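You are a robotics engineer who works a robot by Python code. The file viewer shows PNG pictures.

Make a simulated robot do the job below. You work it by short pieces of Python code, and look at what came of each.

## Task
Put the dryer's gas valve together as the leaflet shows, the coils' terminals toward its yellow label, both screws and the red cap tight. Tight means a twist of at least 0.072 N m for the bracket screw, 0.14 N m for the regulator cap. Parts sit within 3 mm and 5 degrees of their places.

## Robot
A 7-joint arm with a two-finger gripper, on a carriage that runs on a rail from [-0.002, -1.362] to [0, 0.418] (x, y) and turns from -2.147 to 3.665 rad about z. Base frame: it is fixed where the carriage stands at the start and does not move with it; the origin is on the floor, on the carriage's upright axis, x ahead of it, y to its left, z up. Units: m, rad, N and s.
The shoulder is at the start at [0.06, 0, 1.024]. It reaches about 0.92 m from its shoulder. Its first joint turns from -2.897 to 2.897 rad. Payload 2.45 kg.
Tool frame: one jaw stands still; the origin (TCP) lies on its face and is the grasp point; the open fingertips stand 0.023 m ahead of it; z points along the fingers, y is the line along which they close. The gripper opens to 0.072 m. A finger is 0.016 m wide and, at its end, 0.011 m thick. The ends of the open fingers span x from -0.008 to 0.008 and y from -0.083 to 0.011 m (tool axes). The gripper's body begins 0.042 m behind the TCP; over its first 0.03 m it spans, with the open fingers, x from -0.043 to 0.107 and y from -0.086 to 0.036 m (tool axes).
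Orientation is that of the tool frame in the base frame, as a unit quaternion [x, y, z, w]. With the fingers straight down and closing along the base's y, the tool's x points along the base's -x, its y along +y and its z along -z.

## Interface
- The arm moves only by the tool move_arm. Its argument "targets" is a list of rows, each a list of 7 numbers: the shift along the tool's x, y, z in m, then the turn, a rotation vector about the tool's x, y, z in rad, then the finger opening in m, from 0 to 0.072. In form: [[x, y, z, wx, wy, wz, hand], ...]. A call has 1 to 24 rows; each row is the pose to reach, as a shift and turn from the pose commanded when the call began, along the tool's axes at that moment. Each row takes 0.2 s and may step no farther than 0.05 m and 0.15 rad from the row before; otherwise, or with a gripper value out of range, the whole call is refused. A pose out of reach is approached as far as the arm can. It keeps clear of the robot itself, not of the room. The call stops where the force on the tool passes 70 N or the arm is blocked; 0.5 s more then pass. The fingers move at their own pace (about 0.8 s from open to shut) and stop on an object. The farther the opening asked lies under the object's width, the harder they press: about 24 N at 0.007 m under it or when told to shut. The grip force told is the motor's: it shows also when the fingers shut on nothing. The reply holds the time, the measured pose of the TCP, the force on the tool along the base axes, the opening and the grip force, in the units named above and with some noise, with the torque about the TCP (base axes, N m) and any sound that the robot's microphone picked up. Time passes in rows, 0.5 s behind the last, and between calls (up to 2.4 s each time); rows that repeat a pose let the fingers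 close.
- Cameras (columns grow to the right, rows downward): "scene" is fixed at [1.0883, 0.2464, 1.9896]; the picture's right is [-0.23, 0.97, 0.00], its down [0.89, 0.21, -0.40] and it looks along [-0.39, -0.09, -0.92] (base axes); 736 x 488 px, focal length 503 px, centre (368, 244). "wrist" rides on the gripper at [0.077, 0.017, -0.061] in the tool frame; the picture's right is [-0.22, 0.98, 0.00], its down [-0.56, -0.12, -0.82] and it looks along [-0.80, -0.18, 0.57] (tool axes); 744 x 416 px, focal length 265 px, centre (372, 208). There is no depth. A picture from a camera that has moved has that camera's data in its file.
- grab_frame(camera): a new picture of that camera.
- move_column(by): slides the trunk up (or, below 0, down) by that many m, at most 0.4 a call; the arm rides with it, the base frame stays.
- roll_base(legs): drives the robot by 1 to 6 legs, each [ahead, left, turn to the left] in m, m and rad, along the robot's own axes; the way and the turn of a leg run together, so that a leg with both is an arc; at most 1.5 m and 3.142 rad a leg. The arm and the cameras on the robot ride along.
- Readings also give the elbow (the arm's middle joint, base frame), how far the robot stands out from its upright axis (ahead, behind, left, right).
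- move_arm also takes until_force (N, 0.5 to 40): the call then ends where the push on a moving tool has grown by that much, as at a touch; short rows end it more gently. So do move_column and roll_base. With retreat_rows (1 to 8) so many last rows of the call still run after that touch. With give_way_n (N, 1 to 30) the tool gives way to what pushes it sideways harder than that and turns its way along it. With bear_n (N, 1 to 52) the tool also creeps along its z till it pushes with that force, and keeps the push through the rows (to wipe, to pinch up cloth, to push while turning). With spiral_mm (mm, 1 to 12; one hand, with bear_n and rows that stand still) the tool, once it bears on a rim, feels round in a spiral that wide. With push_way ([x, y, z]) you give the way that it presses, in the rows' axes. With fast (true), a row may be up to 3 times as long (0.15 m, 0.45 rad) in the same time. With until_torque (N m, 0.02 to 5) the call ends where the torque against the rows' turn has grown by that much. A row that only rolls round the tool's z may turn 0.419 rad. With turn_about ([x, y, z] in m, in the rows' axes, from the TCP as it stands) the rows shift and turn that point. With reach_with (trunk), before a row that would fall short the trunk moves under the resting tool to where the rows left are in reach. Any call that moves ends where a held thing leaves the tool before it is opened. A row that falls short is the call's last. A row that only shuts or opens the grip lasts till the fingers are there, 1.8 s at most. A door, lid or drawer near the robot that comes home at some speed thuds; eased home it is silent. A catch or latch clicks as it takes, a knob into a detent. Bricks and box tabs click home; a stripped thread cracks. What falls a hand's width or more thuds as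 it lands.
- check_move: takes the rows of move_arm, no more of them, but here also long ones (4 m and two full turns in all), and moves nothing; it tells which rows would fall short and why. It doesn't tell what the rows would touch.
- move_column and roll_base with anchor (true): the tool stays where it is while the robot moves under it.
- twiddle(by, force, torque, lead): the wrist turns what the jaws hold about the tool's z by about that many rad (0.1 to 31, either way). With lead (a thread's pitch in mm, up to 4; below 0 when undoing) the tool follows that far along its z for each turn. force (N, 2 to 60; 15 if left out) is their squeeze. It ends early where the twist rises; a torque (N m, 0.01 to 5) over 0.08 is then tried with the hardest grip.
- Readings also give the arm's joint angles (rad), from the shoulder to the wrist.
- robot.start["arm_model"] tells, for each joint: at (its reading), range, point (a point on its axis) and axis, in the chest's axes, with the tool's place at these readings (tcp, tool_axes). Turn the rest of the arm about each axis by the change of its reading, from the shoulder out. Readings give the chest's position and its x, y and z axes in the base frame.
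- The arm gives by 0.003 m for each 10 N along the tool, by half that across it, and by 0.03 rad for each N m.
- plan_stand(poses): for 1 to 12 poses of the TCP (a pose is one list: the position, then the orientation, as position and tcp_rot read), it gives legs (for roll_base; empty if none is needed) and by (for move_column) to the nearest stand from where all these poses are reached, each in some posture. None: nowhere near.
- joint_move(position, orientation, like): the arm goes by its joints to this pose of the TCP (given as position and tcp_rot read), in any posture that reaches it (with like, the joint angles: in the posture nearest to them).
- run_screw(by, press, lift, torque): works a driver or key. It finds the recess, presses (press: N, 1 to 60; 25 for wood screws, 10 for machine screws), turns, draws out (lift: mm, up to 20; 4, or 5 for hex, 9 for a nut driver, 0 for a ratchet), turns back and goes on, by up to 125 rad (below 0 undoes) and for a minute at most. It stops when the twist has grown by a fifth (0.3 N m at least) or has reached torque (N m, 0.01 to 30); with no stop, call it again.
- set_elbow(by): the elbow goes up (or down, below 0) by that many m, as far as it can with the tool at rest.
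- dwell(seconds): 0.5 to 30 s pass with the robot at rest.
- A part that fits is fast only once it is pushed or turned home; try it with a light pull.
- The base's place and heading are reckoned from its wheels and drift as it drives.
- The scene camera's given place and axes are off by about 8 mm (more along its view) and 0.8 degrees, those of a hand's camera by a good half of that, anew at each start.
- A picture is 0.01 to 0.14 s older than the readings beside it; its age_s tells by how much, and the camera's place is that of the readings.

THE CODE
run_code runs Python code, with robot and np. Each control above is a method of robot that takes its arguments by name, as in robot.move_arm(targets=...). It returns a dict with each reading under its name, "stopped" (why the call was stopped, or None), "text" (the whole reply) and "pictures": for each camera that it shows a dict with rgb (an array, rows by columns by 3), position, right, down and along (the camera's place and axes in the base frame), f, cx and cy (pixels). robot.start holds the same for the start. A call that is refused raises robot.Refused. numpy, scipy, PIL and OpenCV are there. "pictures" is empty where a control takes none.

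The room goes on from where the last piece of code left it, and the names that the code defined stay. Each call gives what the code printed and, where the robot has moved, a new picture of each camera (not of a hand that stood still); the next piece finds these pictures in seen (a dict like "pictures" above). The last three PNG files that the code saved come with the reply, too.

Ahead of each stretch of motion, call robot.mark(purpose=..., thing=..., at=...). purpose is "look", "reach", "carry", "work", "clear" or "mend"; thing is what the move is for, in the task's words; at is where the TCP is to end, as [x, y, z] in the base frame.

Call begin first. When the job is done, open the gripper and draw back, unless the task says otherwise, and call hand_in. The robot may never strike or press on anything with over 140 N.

Request:
begin()

```text
The code runs in /workdir/runs/start0.
t: 0.0
position: [0.4156, -0.1959, 1.2347]
tcp_rot: [0.0, 1.0, 0.001, 0.0]
force: [-0.1, -0.1, -0.3]
moment: [0.01, -0.02, 0.02]
grip_width: 0.072
grip_force: 0.0
joint angles: [0.291, 0.105, -0.236, 1.609, -0.501, 1.719, -1.056]
elbow: [0.1303, -0.0299, 1.4229]
trunk travel left (down, up): [-0.507, 0.083]
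robot x, y, heading: [-0.0, -0.0024, -0.0]
stands out: [0.479, 0.228, 0.628, 1.572]
chest position: [-0.0003, -0.0001, 1.0243]
chest axes: [[1.0, 0.0, 0.0], [0.0, 1.0, 0.0], [0.0, 0.0, 1.0]]
at 0 s; pictures: scene, wrist
```

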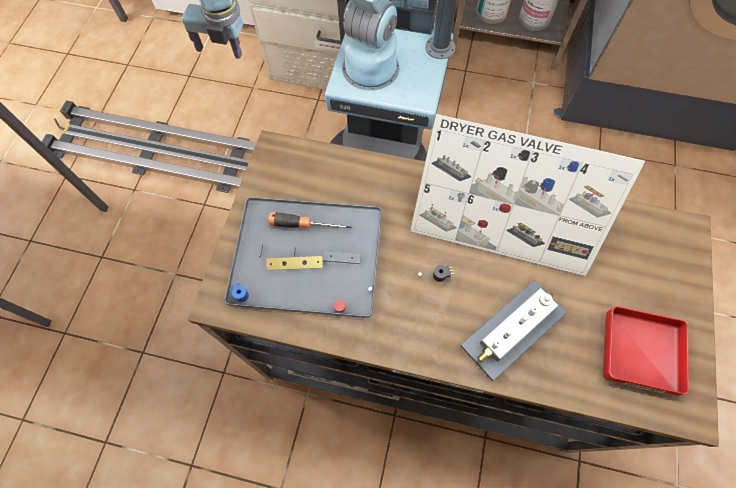

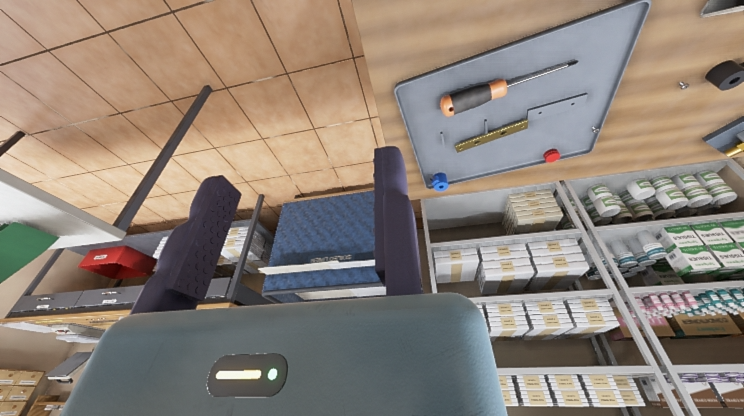

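```python
import numpy as np, cv2
from PIL import Image
print(robot.start.keys())
for k,v in robot.start.items():
    if k!='pictures': print(k,v)
P=robot.start['pictures']
for c in P:
    print(c,{k:(v if k!='rgb' else v.shape) for k,v in P[c].items()})
def crop(p,x0,y0,x1,y1,s,name):
    im=p['rgb'][y0:y1,x0:x1]
    im=cv2.resize(im,None,fx=s,fy=s,interpolation=cv2.INTER_CUBIC)
    Image.fromarray(im).save(name)
crop(P['scene'],400,105,655,285,5,'a.png')
crop(P['scene'],215,185,400,325,6,'b.png')
crop(P['scene'],400,250,600,390,6,'c.png')
```

```text
dict_keys(['stopped', 'text', 't', 'position', 'tcp_rot', 'force', 'moment', 'grip_width', 'grip_force', 'joint angles', 'elbow', 'trunk travel left (down, up)', 'robot x, y, heading', 'stands out', 'chest position', 'chest axes', 'pictures', 'arm_model'])
stopped None
text t: 0.0
position: [0.4156, -0.1959, 1.2347]
tcp_rot: [0.0, 1.0, 0.001, 0.0]
force: [-0.1, -0.1, -0.3]
moment: [0.01, -0.02, 0.02]
grip_width: 0.072
grip_force: 0.0
joint angles: [0.291, 0.105, -0.236, 1.609, -0.501, 1.719, -1.056]
elbow: [0.1303, -0.0299, 1.4229]
trunk travel left (down, up): [-0.507, 0.083]
robot x, y, heading: [-0.0, -0.0024, -0.0]
stands out: [0.479, 0.228, 0.628, 1.572]
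chest position: [-0.0003, -0.0001, 1.0243]
chest axes: [[1.0, 0.0, 0.0], [0.0, 1.0, 0.0], [0.0, 0.0, 1.0]]
t 0.0
position [0.4156, -0.1959, 1.2347]
tcp_rot [0.0, 1.0, 0.001, 0.0]
force [-0.1, -0.1, -0.3]
moment [0.01, -0.02, 0.02]
grip_width 0.072
grip_force 0.0
joint angles [0.291, 0.105, -0.236, 1.609, -0.501, 1.719, -1.056]
elbow [0.1303, -0.0299, 1.4229]
trunk travel left (down, up) [-0.507, 0.083]
robot x, y, heading [-0.0, -0.0024, -0.0]
stands out [0.479, 0.228, 0.628, 1.572]
chest position [-0.0003, -0.0001, 1.0243]
chest axes [[1.0, 0.0, 0.0], [0.0, 1.0, 0.0], [0.0, 0.0, 1.0]]
arm_model {'at': [0.29182, 0.10437, -0.23579, 1.60937, -0.50126, 1.71863, -1.0554], 'range': [[-2.86234, 2.86234], [-1.46608, 2.05949], [-2.56563, 2.56563], [0.03491, 2.56563], [-2.86234, 2.86234], [-2.86234, 2.86234], [-3.00197, 3.00197]], 'point': [[0.06, 0.0, -0.1684], [0.06, 0.0, 0.0], [0.0722, -0.0036, 0.1211], [0.1334, -0.0314, 0.3998], [0.2271, -0.0851, 0.4232], [0.4155, -0.1954, 0.3924], [0.4155, -0.1954, 0.3224]], 'axis': [[0.0, 0.0, -1.0], [0.2877, 0.9577, 0.0], [0.0998, -0.03, 0.9946], [0.5022, 0.8644, -0.0244], [0.8545, -0.5003, -0.1396], [0.7535, 0.4267, -0.5002], [0.0, -0.0001, -1.0]], 'slides': [False, False, False, False, False, False, False], 'tcp': [0.4155, -0.1955, 0.2108], 'tool_axes': [[-1.0, 0.0, 0.0], [0.0, 1.0, -0.0001], [0.0, -0.0001, -1.0]]}
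scene {'position': array([1.0883, 0.2464, 1.9896]), 'right': array([-0.2326,  0.9726,  0.    ]), 'down': array([ 0.8907,  0.213 , -0.4017]), 'along': array([-0.3906, -0.0934, -0.9158]), 'f': 502.8, 'cx': 368.0, 'cy': 244.0, 'age_s': 0.057, 'rgb': (488, 736, 3)}
wrist {'position': array([ 0.338 , -0.1775,  1.2967]), 'right': array([ 2.194e-01,  9.756e-01, -9.000e-04]), 'down': array([ 0.5587, -0.1248,  0.8199]), 'along': array([ 0.7999, -0.1804, -0.5725]), 'f': 264.9, 'cx': 372.0, 'cy': 208.0, 'age_s': 0.048, 'rgb': (416, 744, 3)}
at 0 s; pictures: a.png, b.png, c.png
```

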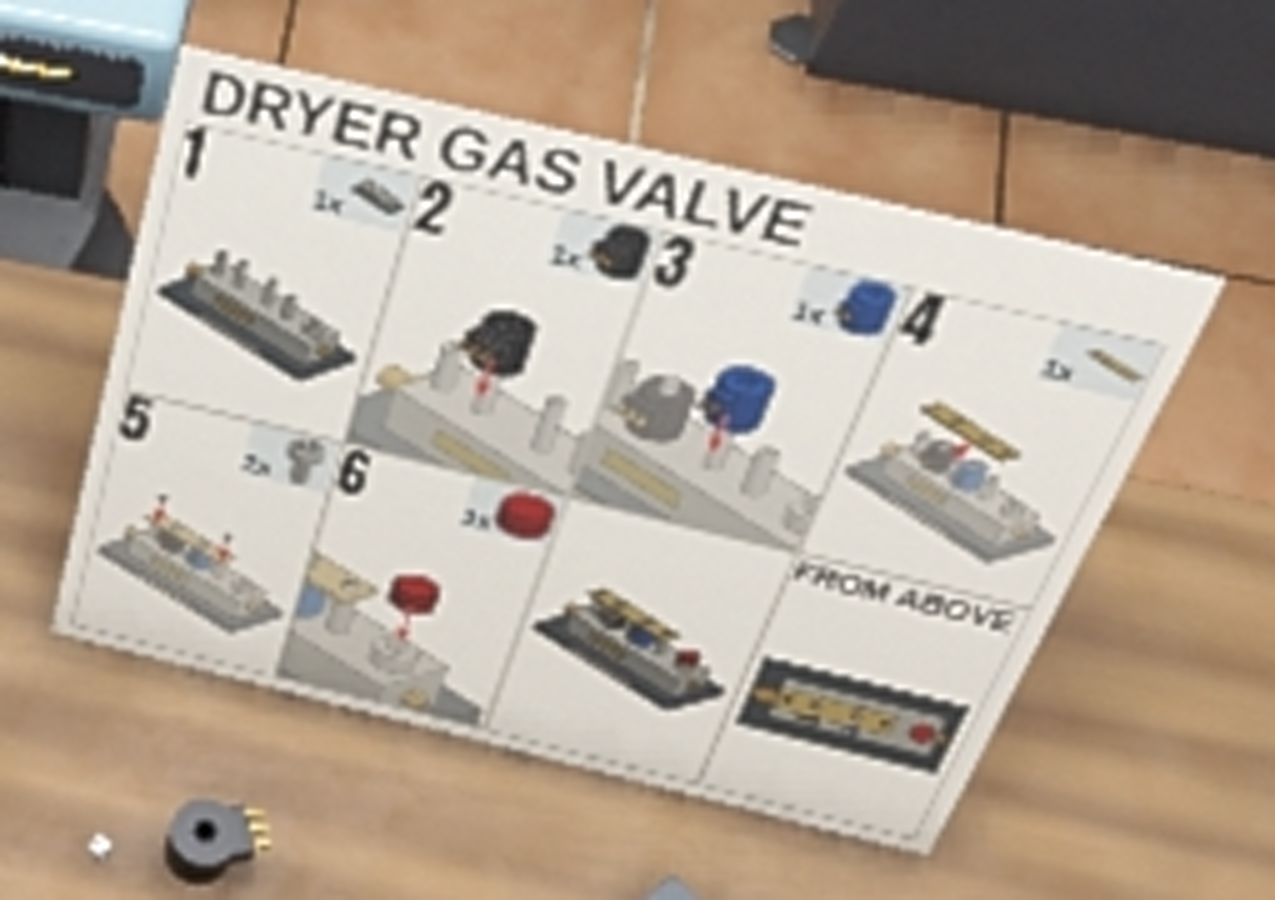

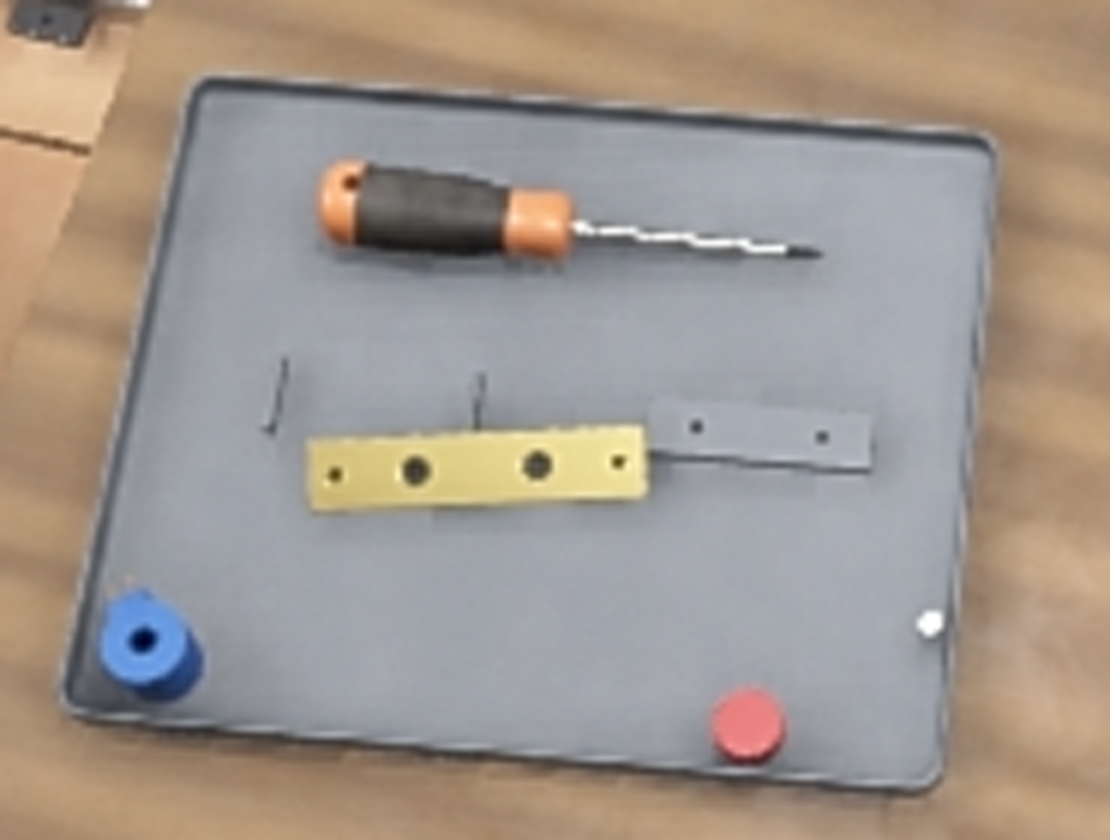

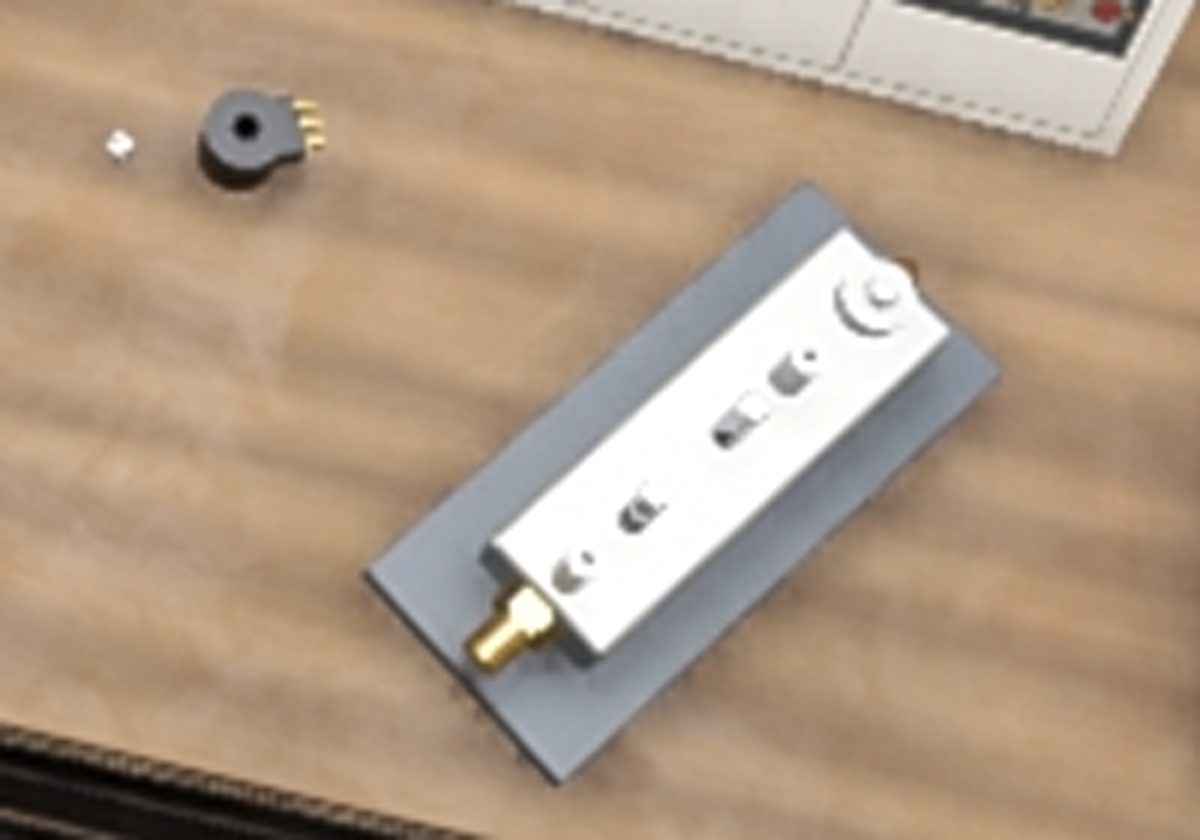

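```python
def frame(cam):
    r=robot.grab_frame(camera=cam)
    return r['pictures'][cam]
def avg(cam,n=8):
    fs=[frame(cam) for _ in range(n)]
    p=dict(fs[-1]); p['rgb']=np.clip(np.mean([f['rgb'].astype(float) for f in fs],0)+.5,0,255).astype(np.uint8)
    for k in ('position','right','down','along'):
        p[k]=np.mean([f[k] for f in fs],0)
    return p
r=robot.grab_frame(camera='scene'); print(r.keys(), r['text'])
S0=avg('scene',10); W0=avg('wrist',10)
def ray(p,u,v):
    d=p['along']+p['right']*(u-p['cx'])/p['f']+p['down']*(v-p['cy'])/p['f']
    return np.array(p['position']),d/np.linalg.norm(d)
def onz(p,u,v,z):
    o,d=ray(p,u,v); return o+d*(z-o[2])/d[2]
def proj(p,X):
    d=np.array(X)-p['position']; z=d@p['along']
    return np.stack([p['cx']+p['f']*(d@p['right'])/z,p['cy']+p['f']*(d@p['down'])/z],-1)
def tri(*obs):
    A=np.zeros((3,3));b=np.zeros(3)
    for p,u,v in obs:
        o,d=ray(p,u,v);M=np.eye(3)-np.outer(d,d);A+=M;b+=M@o
    X=np.linalg.solve(A,b)
    return X,[np.round(proj(p,X)-[u,v],1) for p,u,v in obs]
crop(W0,385,0,744,210,4,'a.png')
crop(S0,400,105,655,285,5,'b.png')
crop(W0,580,40,744,170,8,'c.png')
print(robot.grab_frame(camera='scene')['text'])
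```

```text
dict_keys(['stopped', 'text', 'taken', 'pictures']) taken
taken
at 0 s; pictures: a.png, b.png, c.png
```

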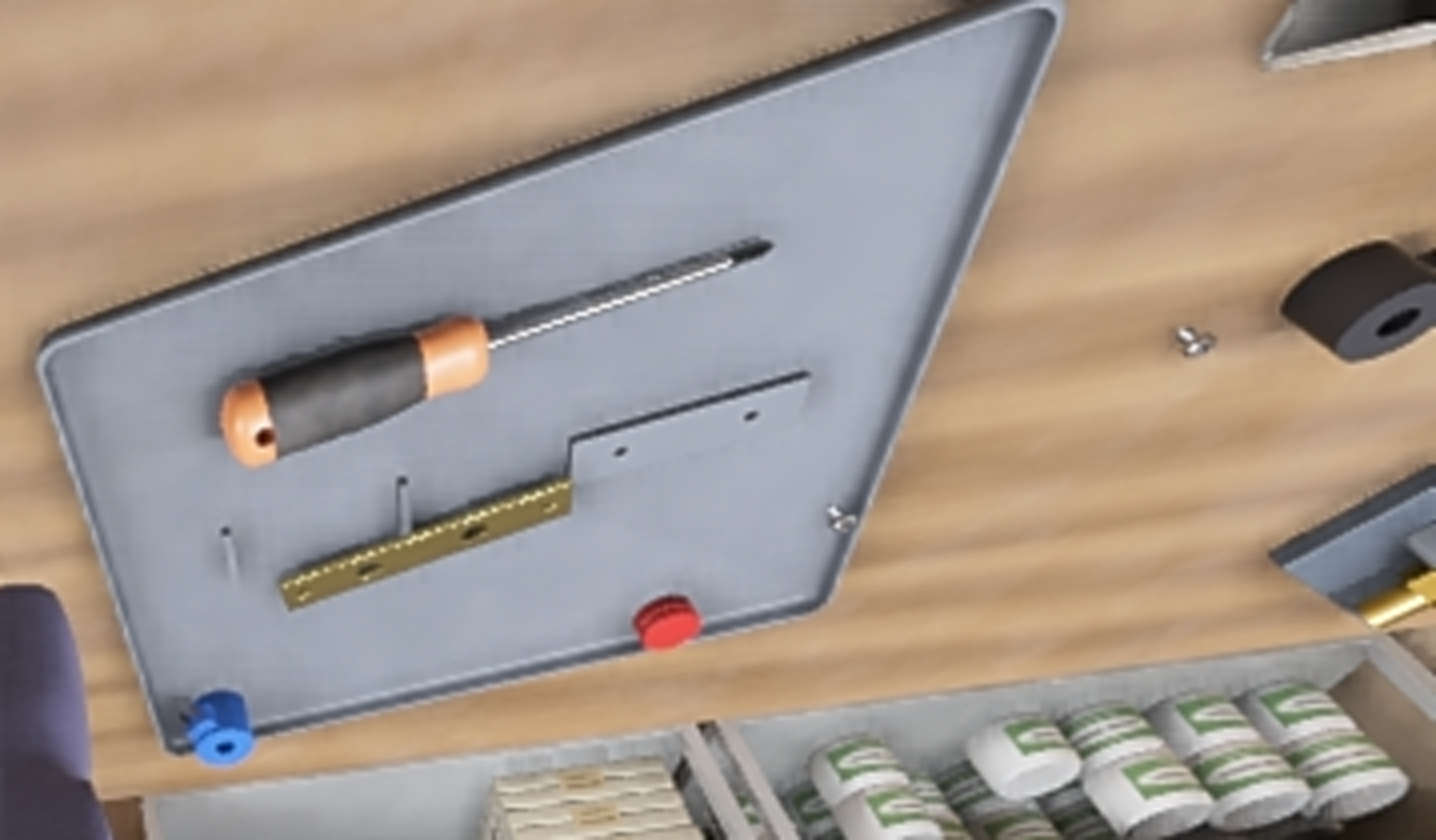

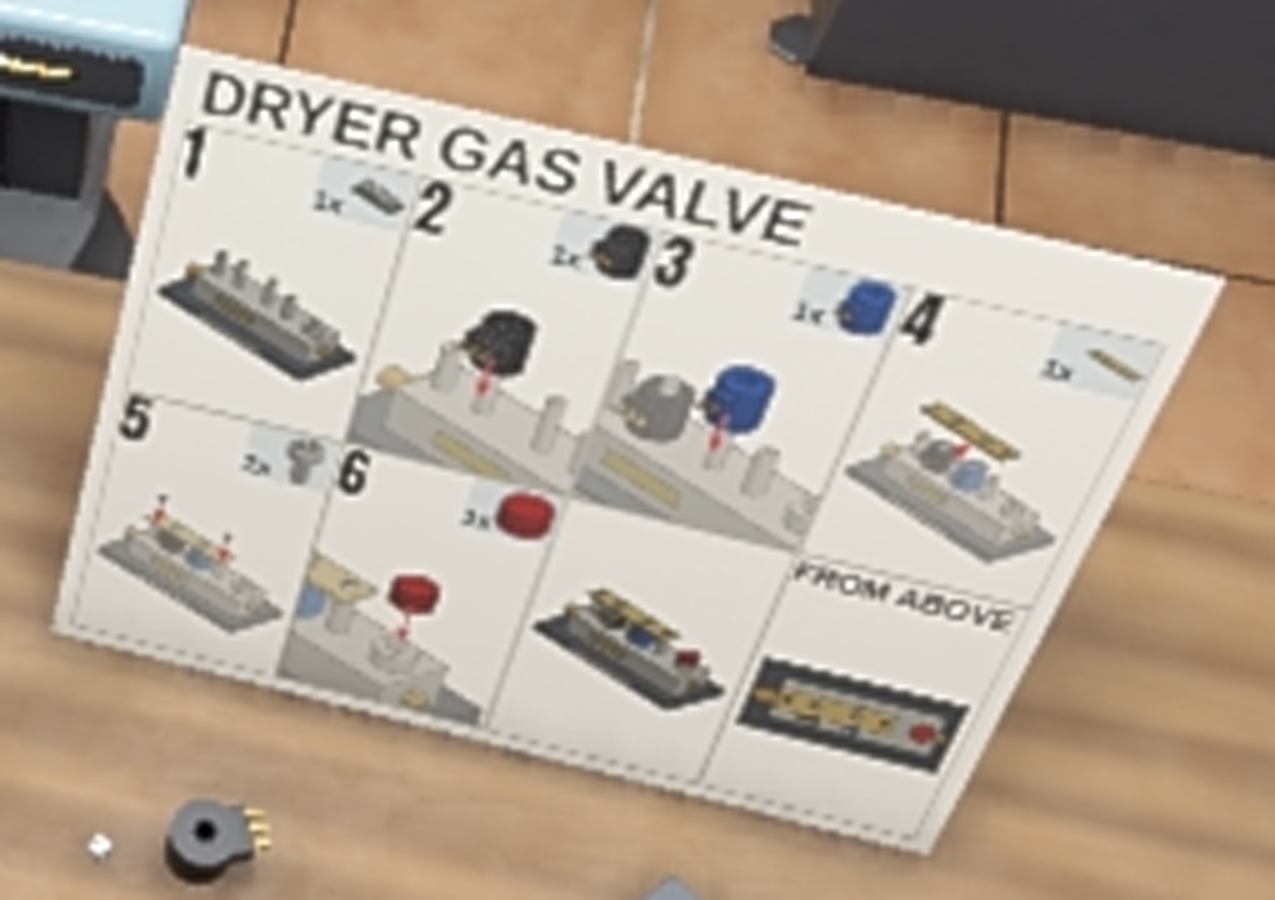

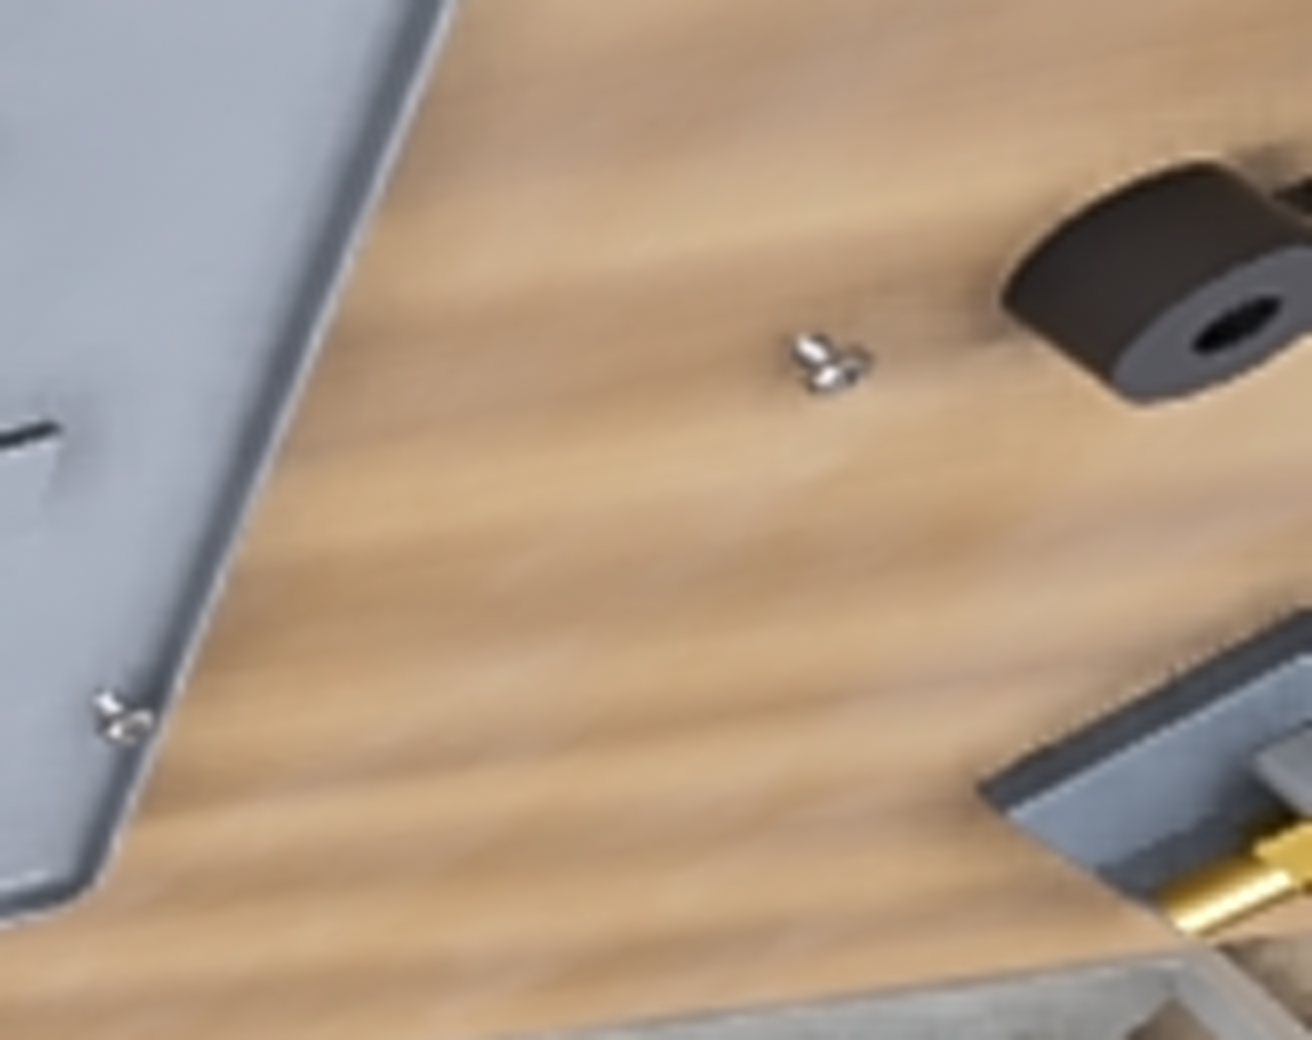

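```python
def cp(x0,y0,s): return lambda X,Y:(x0+(X+.5)/s-.5,y0+(Y+.5)/s-.5)
sb=cp(215,185,6); sc=cp(400,250,6); wa=cp(385,0,4); wc=cp(580,40,8)
pts={'tip':(sb(822,254),wa(773,245)),'hanghole':(sb(350,182),wa(265,437)),
'gh1':(sb(696,427),wa(621,451)),'gh2':(sb(822,437),wa(751,415)),
'br_s1':(sb(335,474),wa(303,596)),'br_b1':(sb(415,470),wa(369,571)),'br_b2':(sb(538,465),wa(473,532)),'br_s2':(sb(618,462),wa(548,506)),
'blue':(sb(143,640),wa(226,747)),'cap':(sb(748,722),wa(670,628)),'scr1':(sb(930,623),wa(843,523)),
'scr2':(sc(120,144),wc(840,370)),'black':(sc(246,126),wc(1238,324)),'plate':(sc(365,572),wc(1005,810)),
'nailA':(sb(286,360),wa(226,531)),'nailB':(sb(481,375),wa(402,481)),'trayc':(sb(200,78),wa(42,350))}
for k,(a,b) in pts.items():
    X,e=tri((S0,*a),(W0,*b)); print(k,X.round(4),e)
```

```text
tip [0.5918 0.0806 0.8962] [array([-2.6,  1.1]), array([ 5.5, -3.1])]
hanghole [ 0.6143 -0.1055  0.9225] [array([-2.5,  0.3]), array([ 3.4, -2.1])]
gh1 [0.675  0.0509 0.8959] [array([-2.6,  0.8]), array([ 4. , -2.1])]
gh2 [0.6681 0.0999 0.8956] [array([-2.7,  1.1]), array([ 4.7, -2.3])]
br_s1 [ 0.7268 -0.0806  0.8998] [array([-3. ,  0.3]), array([ 3.3, -1.8])]
br_b1 [ 0.718  -0.0506  0.8993] [array([-2.8,  0.4]), array([ 3.2, -1.8])]
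br_b2 [ 0.7051 -0.005   0.8982] [array([-2.9,  0.6]), array([ 3.7, -1.9])]
br_s2 [0.6969 0.0254 0.8984] [array([-2.7,  0.7]), array([ 3.7, -1.9])]
blue [ 0.8126 -0.1228  0.92  ] [array([-2.6,  0. ]), array([ 2.3, -1.2])]
cap [0.7879 0.1017 0.9022] [array([-2.9,  0.9]), array([ 3.7, -1.5])]
scr1 [0.7346 0.159  0.9009] [array([-2.8,  1.2]), array([ 4.6, -1.9])]
scr2 [0.6722 0.263  0.896 ] [array([-2.8,  1.7]), array([ 7. , -2.7])]
black [0.6617 0.308  0.9153] [array([-2.7,  1.8]), array([ 8.2, -2.9])]
plate [0.8138 0.3817 0.8967] [array([-2.7,  1.6]), array([ 5.5, -1.5])]
nailA [ 0.6829 -0.1164  0.8939] [array([-3. ,  0.2]), array([ 3.4, -2. ])]
nailB [ 0.6719 -0.039   0.8937] [array([-2.9,  0.5]), array([ 3.8, -2.2])]
trayc [ 0.572  -0.188   0.8997] [array([-2.5, -0.1]), array([ 3.3, -2.2])]
at 0 s; pictures: none, as the robot has not moved
```

```python
from scipy.spatial.transform import Rotation as Rot
from scipy.optimize import least_squares
zt=0.888
for n,(u,v) in {'bl':(411,231),'br':(585.5,275.5)}.items(): print(n,onz(S0,u,v,zt).round(3))
for z in (1.0,1.05,1.08,1.1,1.15):
    a=onz(S0,436.3,113.7,z);b=onz(S0,644.6,160.3,z);print(z,a.round(3),b.round(3),np.linalg.norm(a-b))
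for n,(X,Y,z) in {'p1':(365,572,.894),'p2':(560,782,.894),'p3':(1000,372,.894),'p4':(808,182,.894),
  'b1':(492,542,.92),'b2':(596,652,.92),'b3':(950,330,.92),'b4':(846,226,.92),'h1':(588,559,.945),'h2':(811,357,.945),'s1':(657,497,.95),'s2':(755,405,.95),'reg':(884,292,.935)}.items():
    print(n,onz(S0,*sc(X,Y),z).round(4))
for n,(u,v) in {'t1':(262,131),'t2':(190,320),'t3':(718,445),'t4':(710,216)}.items(): print(n,onz(S0,u,v,zt).round(3))
AM=robot.start['arm_model']
def fk(q,full=False):
    T=np.eye(4); pts=[]
    for i in range(7):
        a=np.array(AM['axis'][i]);a=a/np.linalg.norm(a);p=np.array(AM['point'][i])
        pts.append(T[:3,:3]@p+T[:3,3])
        R=Rot.from_rotvec(a*(q[i]-AM['at'][i])).as_matrix()
        M=np.eye(4);M[:3,:3]=R;M[:3,3]=p-R@p;T=T@M
    pos=T[:3,:3]@np.array(AM['tcp'])+T[:3,3]; R=T[:3,:3]@np.array(AM['tool_axes']).T
    return (pos,R,np.array(pts)) if full else (pos,R)
for q4 in (0.035,0.1,0.2,0.3,0.4,0.5,0.7):
    q=np.array(AM['at']);q[3]=q4;_,_,p=fk(q,True);print(q4,np.linalg.norm(p[5]-p[1]))
crop(S0,150,0,480,180,4,'a.png')
crop(S0,455,275,575,385,9,'b.png')
```

```text
bl [0.561 0.227 0.888]
br [0.579 0.645 0.888]
1.0 [0.292 0.226 1.   ] [0.311 0.72  1.   ] 0.49394711851266526
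1.05 [0.332 0.227 1.05 ] [0.35  0.696 1.05 ] 0.4689902107462614
1.08 [0.357 0.228 1.08 ] [0.374 0.682 1.08 ] 0.454016066086419
1.1 [0.373 0.228 1.1  ] [0.39  0.672 1.1  ] 0.44403330297985744
1.15 [0.413 0.229 1.15 ] [0.429 0.648 1.15 ] 0.41907639521345375
p1 [0.8084 0.3873 0.894 ]
p2 [0.8663 0.4665 0.894 ]
p3 [0.6787 0.6065 0.894 ]
p4 [0.6198 0.5287 0.894 ]
b1 [0.7938 0.4263 0.92  ]
b2 [0.8241 0.4676 0.92  ]
b3 [0.6766 0.5788 0.92  ]
b4 [0.6451 0.5376 0.92  ]
h1 [0.7989 0.4555 0.945 ]
h2 [0.7079 0.5235 0.945 ]
s1 [0.7729 0.4751 0.95  ]
s2 [0.7319 0.5047 0.95  ]
reg [0.6735 0.5495 0.935 ]
t1 [ 0.365 -0.216  0.888]
t2 [ 0.892 -0.211  0.888]
t3 [0.887 0.931 0.888]
t4 [0.35  0.932 0.888]
0.035 0.7312622920213983
0.1 0.7329574608332202
0.2 0.7340720906878049
0.3 0.7333744439633468
0.4 0.7308663288527041
0.5 0.7265542480456981
0.7 0.712567606920429
at 0 s; pictures: a.png, b.png
```

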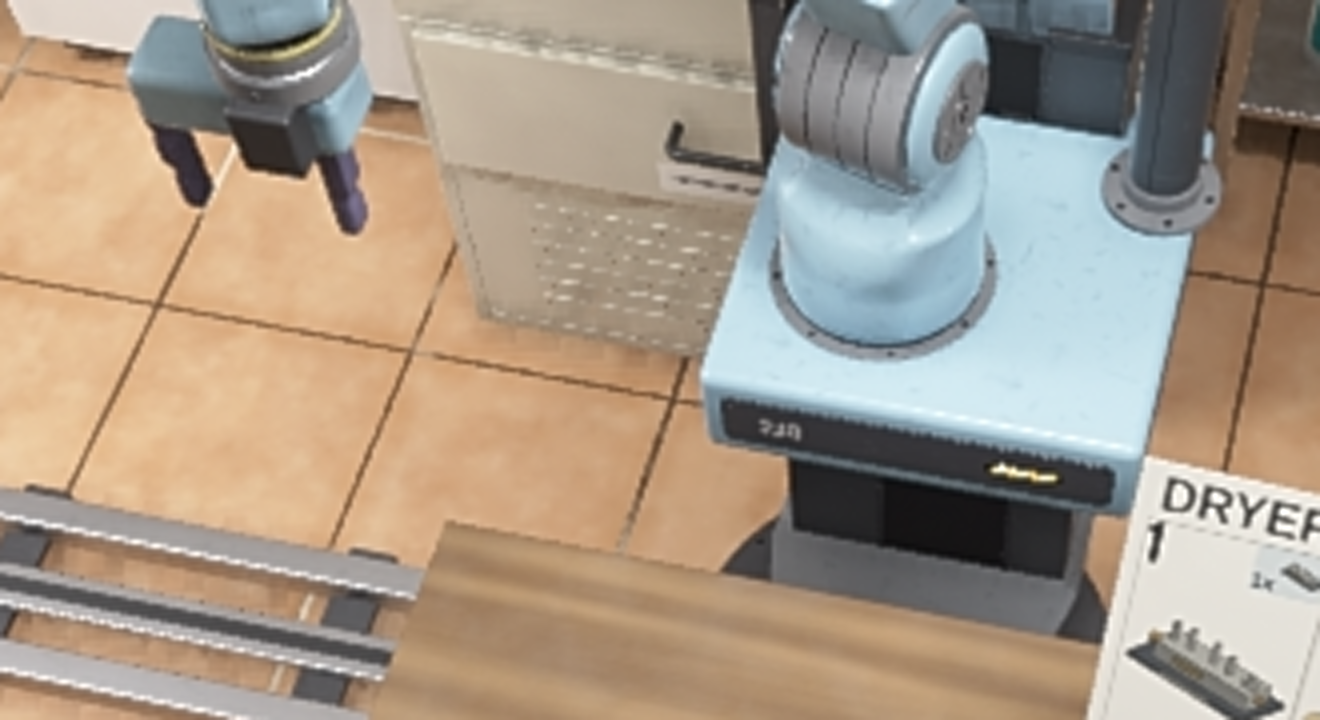

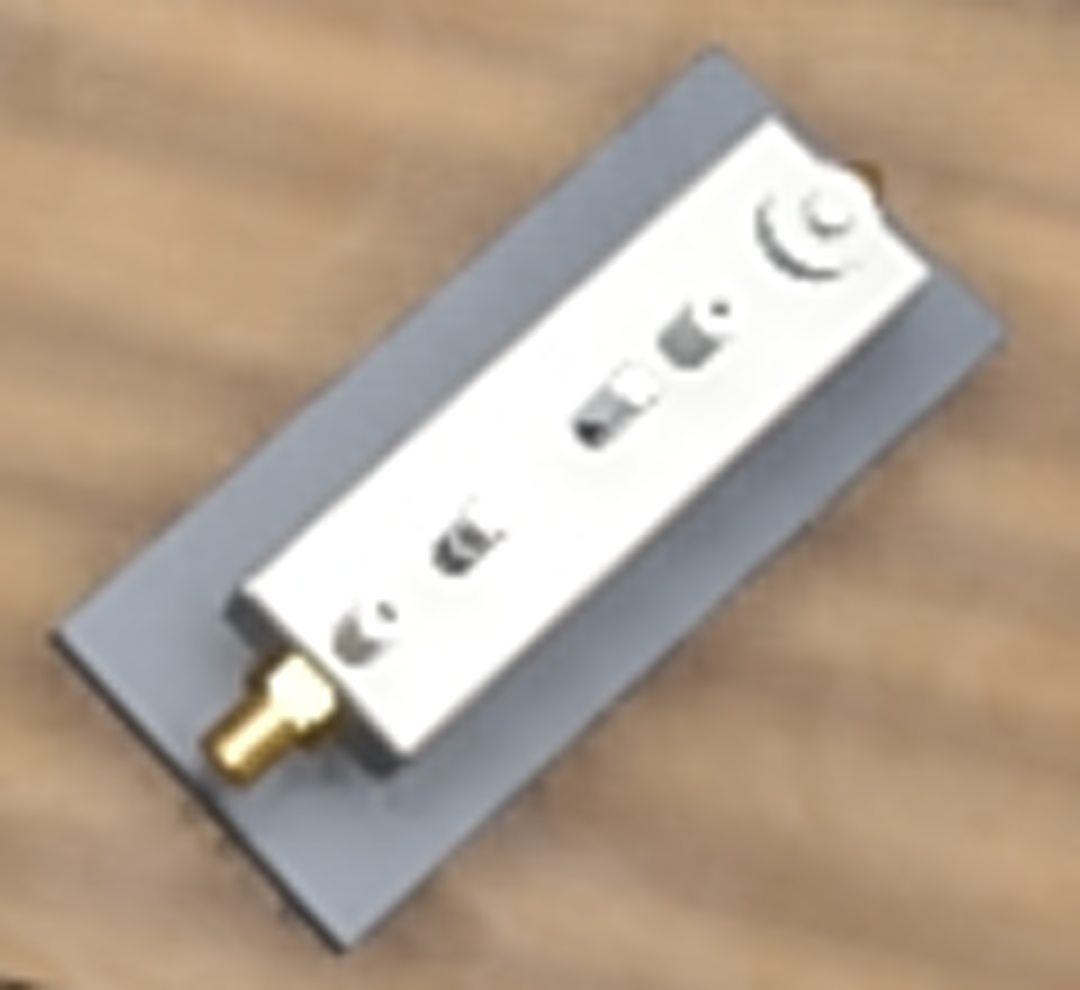

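```python
def Rdown(psi):
    a=np.radians(psi); x=np.array([np.cos(a),np.sin(a),0]); z=np.array([0,0,-1.]); return np.stack([x,np.cross(z,x),z],1)
def quat(R): return Rot.from_matrix(R).as_quat()
def show(p,x0,y0,x1,y1,s,name,pts=(),lines=(),grid=False):
    im=cv2.resize(p['rgb'][y0:y1,x0:x1],None,fx=s,fy=s,interpolation=cv2.INTER_CUBIC).copy()
    f=lambda uv:tuple(int(round(c*16)) for c in ((uv[0]-x0+.5)*s-.5,(uv[1]-y0+.5)*s-.5))
    for X in pts: cv2.circle(im,f(proj(p,X)),40,(255,0,0),1,cv2.LINE_AA,4)
    for L in lines:
        uv=proj(p,np.array(L))
        for a,b in zip(uv[:-1],uv[1:]): cv2.line(im,f(a),f(b),(0,255,0),1,cv2.LINE_AA,4)
    Image.fromarray(im).save(name)
p0=np.array(robot.start['position']);R0=Rot.from_quat(robot.start['tcp_rot']).as_matrix()
def rect(y0,y1,z=.023): return np.array([[-.008,y0,z],[.008,y0,z],[.008,y1,z],[-.008,y1,z],[-.008,y0,z]])
L=[p0+rect(0,.011)@R0.T,p0+rect(-.083,-.072)@R0.T]
show(S0,170,0,270,80,10,'a.png',lines=L)
show(W0,150,120,450,320,4,'b.png',lines=L)
for n,X in {'h1':[.799,.4555,.975],'h1b':[.785,.4555,.975],'s1':[.773,.475,.97],'blue':[.8126,-.1228,.93],'cap':[.788,.10,.915]}.items():
    print(n,robot.plan_stand(poses=[list(X)+list(quat(Rdown(200)))])['text'])
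print([frame('wrist')['position'] for _ in range(4)])
```

```text
h1 legs: None
by: None
h1b legs: None
by: None
s1 legs: None
by: None
blue legs: None
by: None
cap legs: None
by: None
[array([ 0.338 , -0.1775,  1.2967]), array([ 0.338 , -0.1775,  1.2967]), array([ 0.338 , -0.1775,  1.2967]), array([ 0.338 , -0.1775,  1.2967])]
at 0 s; pictures: scene, wrist, a.png, b.png
```

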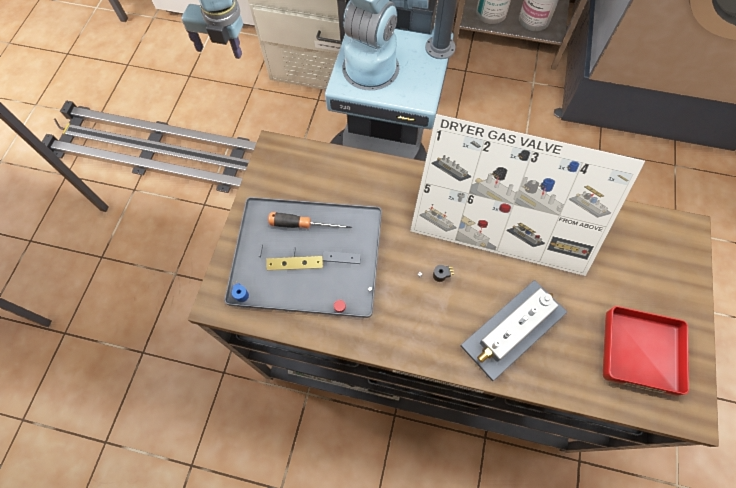

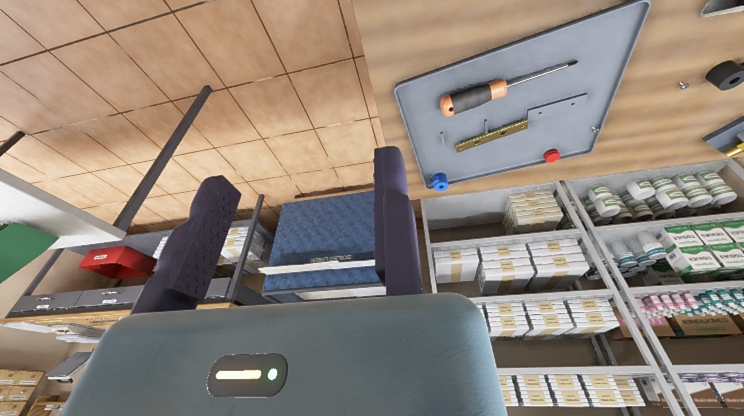

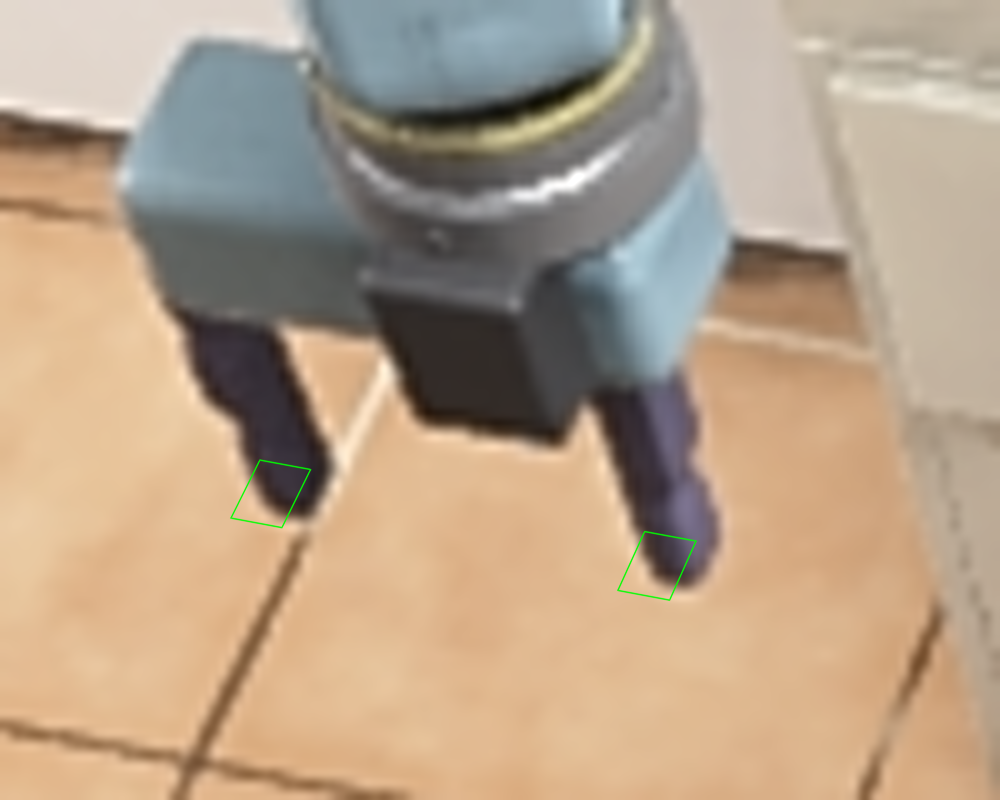

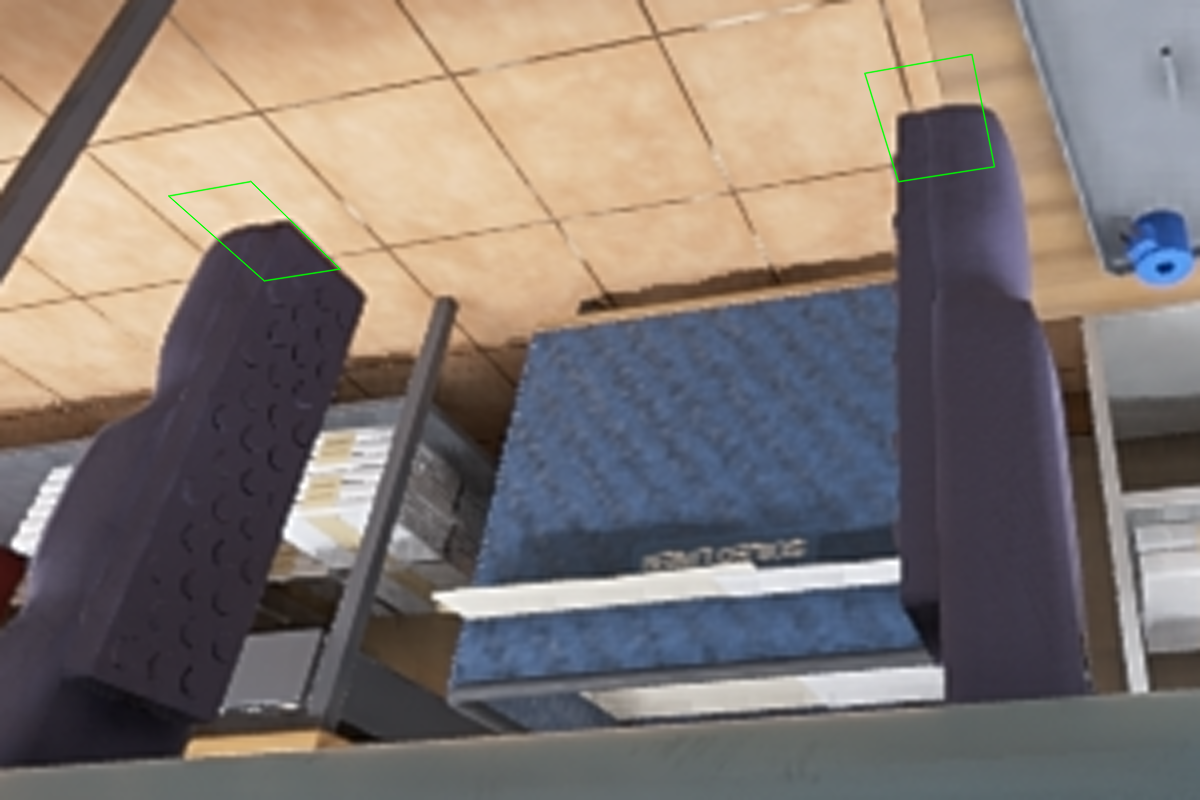

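```python
def row(pc,Rc,p,R,g):
    return list(Rc.T@(np.array(p)-pc))+list(Rot.from_matrix(Rc.T@R).as_rotvec())+[g]
for x in (.72,.75,.76,.77,.78,.79,.80,.815):
    r=robot.check_move(targets=[row(p0,R0,[.6,0,1.0],Rdown(180),.05),row(p0,R0,[x,0,.892],Rdown(180),.05)])
    print(x,r['text'].replace('\n',' | '))
for x in (.66,.70,.72,.74,.75,.76,.77):
    print(x,robot.plan_stand(poses=[[x,.45,.975]+list(quat(Rdown(200)))])['text'].replace('\n',' | '))
for t in (10,20,30):
    R=Rot.from_rotvec([0,-np.radians(t),0]).as_matrix()@Rdown(180)
    print(t,robot.plan_stand(poses=[[.8,.455,.975]+list(quat(R))])['text'].replace('\n',' | '),robot.plan_stand(poses=[[.8126,-.11,.93]+list(quat(R))])['text'].replace('\n',' | '))
```

```text
0.72 every row is in reach
0.75 every row is in reach
0.76 every row is in reach
0.77 every row is in reach
0.78 every row is in reach
0.79 every row is in reach
0.8 would fall short: row 2 (row 2: the arm is stretched; short by 0.007 m and 0.0 rad; no clear posture reaches the last pose from here; it does with the tool turned by [0.367, -0.367, 0.0] rad about the base axes; with reach_with the robot looks for a place from which the rows are in reach)
0.815 would fall short: row 2 (row 2: the arm is stretched; short by 0.024 m and 0.0 rad; no clear posture reaches the last pose from here; it does with the tool turned by [0.0, -0.524, 0.0] rad about the base axes; with reach_with the robot looks for a place from which the rows are in reach)
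0.66 legs: [[0.0004, 0.3739, 0.0]] | by: 0.0
0.7 legs: [[0.0004, 0.3739, 0.0]] | by: 0.0
0.72 legs: [[0.0004, 0.3739, 0.0]] | by: 0.0
0.74 legs: [[0.0004, 0.3739, 0.0]] | by: 0.0
0.75 legs: None | by: None
0.76 legs: None | by: None
0.77 legs: None | by: None
10 legs: None | by: None legs: None | by: None
20 legs: [[0.0004, 0.3739, 0.0]] | by: 0.0 legs: [[-0.0001, -0.0761, 0.0]] | by: 0.0
30 legs: [[0.0004, 0.3739, 0.0]] | by: 0.0 legs: [] | by: 0.0
at 0 s; pictures: scene, wrist
```

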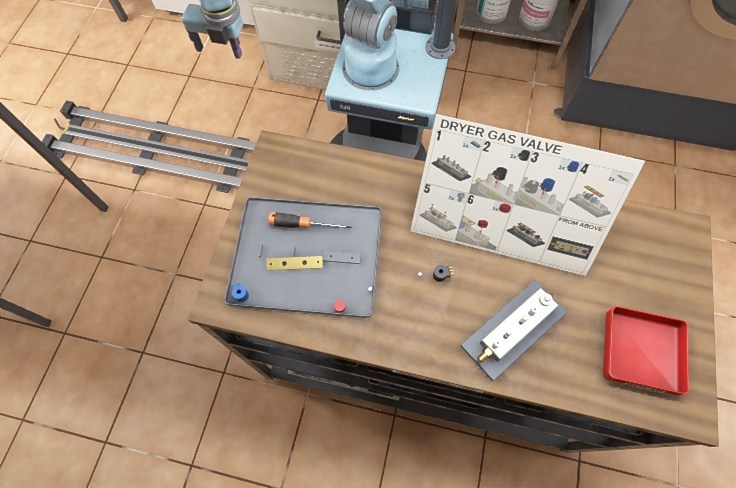

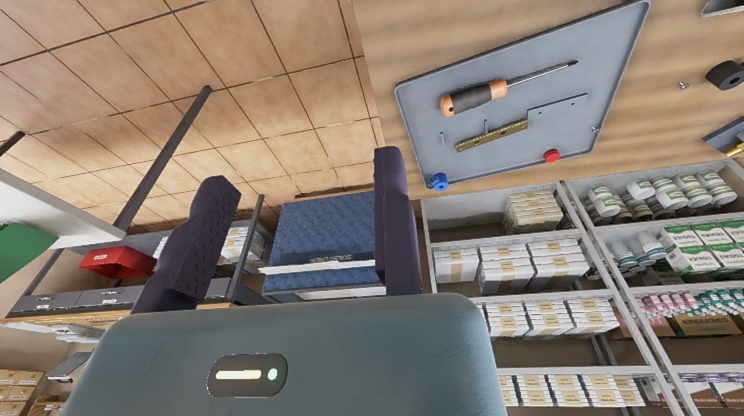

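```python
from scipy.spatial.transform import Slerp
from scipy.interpolate import PchipInterpolator
ST={'r':robot.start}; LOG=[]
def upd(r,quiet=False):
    ST['r']=r; LOG.append({k:v for k,v in r.items() if k!='pictures'})
    p,R=pose(); 
    if not quiet:
        skip=('position','tcp_rot','stands out','chest axes','chest position')
        print(f"p={p.round(4)} psi={np.degrees(np.arctan2(R[1,0],R[0,0]))%360:.1f} z={R[:,2].round(3)} | "+' | '.join(l for l in r['text'].split('\n') if not l.startswith(skip)))
    return r
def pose():
    r=ST['r']; return np.array(r['position']),Rot.from_quat(r['tcp_rot']).as_matrix()
G={'g':0.072}
def path(wps,v=0.04,w=0.13,ease=True):
    "wps: list of (p,R,g); smooth rows through them"
    pc,Rc=pose()
    ps=[pc]+[np.array(a[0],float) for a in wps]; Rs=[Rc]+[a[1] for a in wps]; gs=[G['g']]+[a[2] for a in wps]
    vs=[a[3] if len(a)>3 else v for a in wps]
    d=[max(np.linalg.norm(ps[i+1]-ps[i])/vs[i],Rot.from_matrix(Rs[i].T@Rs[i+1]).magnitude()/w,0.3) for i in range(len(wps))]
    s=np.r_[0,np.cumsum(d)]; f=PchipInterpolator(s,np.array(ps)); sl=Slerp(s,Rot.from_matrix(Rs))
    n=int(np.ceil(s[-1]))+(1 if ease else 0)
    while True:
        wt=np.ones(n)
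        if ease and n>2: wt[0]=.55; wt[-1]=.45
        t=np.minimum(np.cumsum(wt)/wt.sum()*s[-1],s[-1])
        P_=f(t); R_=sl(t)
        if np.linalg.norm(np.diff(np.vstack([pc,P_]),axis=0),axis=1).max()<0.049: break
        n+=1
    return [row(pc,Rc,P_[i],R_[i].as_matrix(),float(np.interp(t[i],s,gs))) for i in range(n)]
def go(wps,v=0.04,w=0.13,ease=True,hold=0,quiet=False,**kw):
    rows=path(wps,v,w,ease); rows+= [rows[-1]]*hold
    assert len(rows)<=24,len(rows)
    rows=[[float(x) for x in r] for r in rows]
    r=robot.move_arm(targets=rows,**kw); G['g']=rows[-1][6]
    return upd(r,quiet)
V={}
def snap(name,n=6):
    p=avg('wrist',n); p['tp'],p['tR']=pose(); p['g']=ST['r']['grip_width']; p['q']=ST['r']['joint angles']; p['chest']=ST['r']['chest position']; V[name]=p; return p
W0['tp'],W0['tR']=p0,R0; V['w0']=W0
robot.mark(purpose='reach',thing='gas valve body',at=[0.71,0.553,0.93])
upd(robot.move_column(by=0.083))
upd(robot.roll_base(legs=[[0,0.41,0]]))
snap('w1')
go([([0.57,0.36,1.26],Rdown(178),.072),([0.62,0.44,1.16],Rdown(172),.072)])
snap('w2')
```

```text
p=[ 0.4154 -0.1955  1.3169] psi=180.0 z=[ 0.     0.002 -1.   ] | t: 1.6 | force: [-0.5, 0.1, 0.5] | moment: [0.01, 0.01, 0.01] | grip_width: 0.072 | grip_force: 0.1 | joint angles: [0.293, 0.105, -0.236, 1.611, -0.501, 1.717, -1.056] | elbow: [0.1329, -0.0295, 1.5053] | trunk travel left (down, up): [-0.59, 0.0] | robot x, y, heading: [-0.0, -0.0024, -0.0]
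p=[0.4183 0.2076 1.3175] psi=180.7 z=[-0.002 -0.    -1.   ] | t: 4.4 | force: [0.7, -0.5, 0.2] | moment: [-0.04, 0.01, 0.02] | grip_width: 0.072 | grip_force: 0.1 | joint angles: [0.293, 0.105, -0.236, 1.607, -0.503, 1.721, -1.056] | elbow: [0.1328, 0.3679, 1.5086] | trunk travel left (down, up): [-0.589, 0.001] | robot x, y, heading: [0.0024, 0.3987, 0.01]
p=[0.6187 0.4389 1.1599] psi=172.0 z=[ 0.004 -0.002 -1.   ] | t: 7.0 | force: [0.5, 0.0, 0.4] | moment: [-0.01, -0.02, 0.0] | grip_width: 0.072 | grip_force: 0.1 | joint angles: [-0.117, 0.553, -0.089, 1.419, -0.342, 1.379, -0.215] | elbow: [0.302, 0.4266, 1.4306] | joints allow a turn about the tool's z of: [4.887, -3.142] | trunk travel left (down, up): [-0.589, 0.001] | robot x, y, heading: [0.0024, 0.3991, 0.01]
at 7 s; pictures: scene, wrist
```

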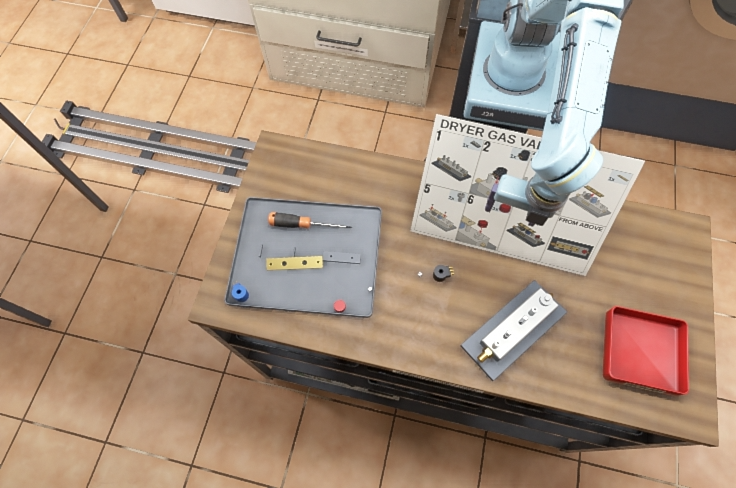

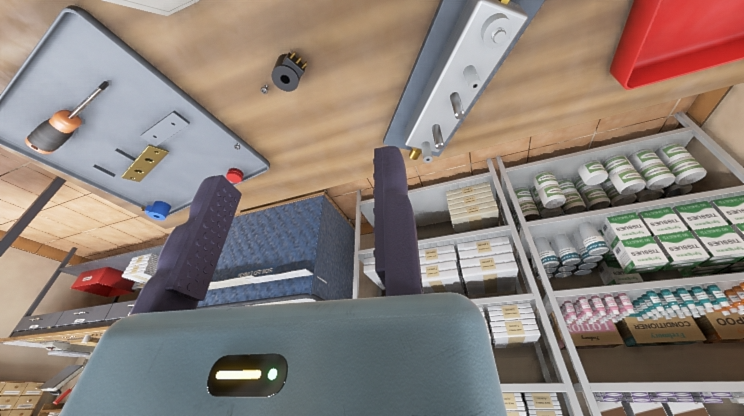

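```python
crop(V['w2'],370,0,560,175,6,'a.png')
crop(V['w2'],240,35,320,105,12,'b.png')
crop(V['w1'],0,0,744,250,2,'c.png')
print(seen['wrist']['position'],V['w2']['position'])
```

```text
[0.5439 0.4655 1.2211] [0.5439 0.4655 1.2211]
at 7 s; pictures: a.png, b.png, c.png
```

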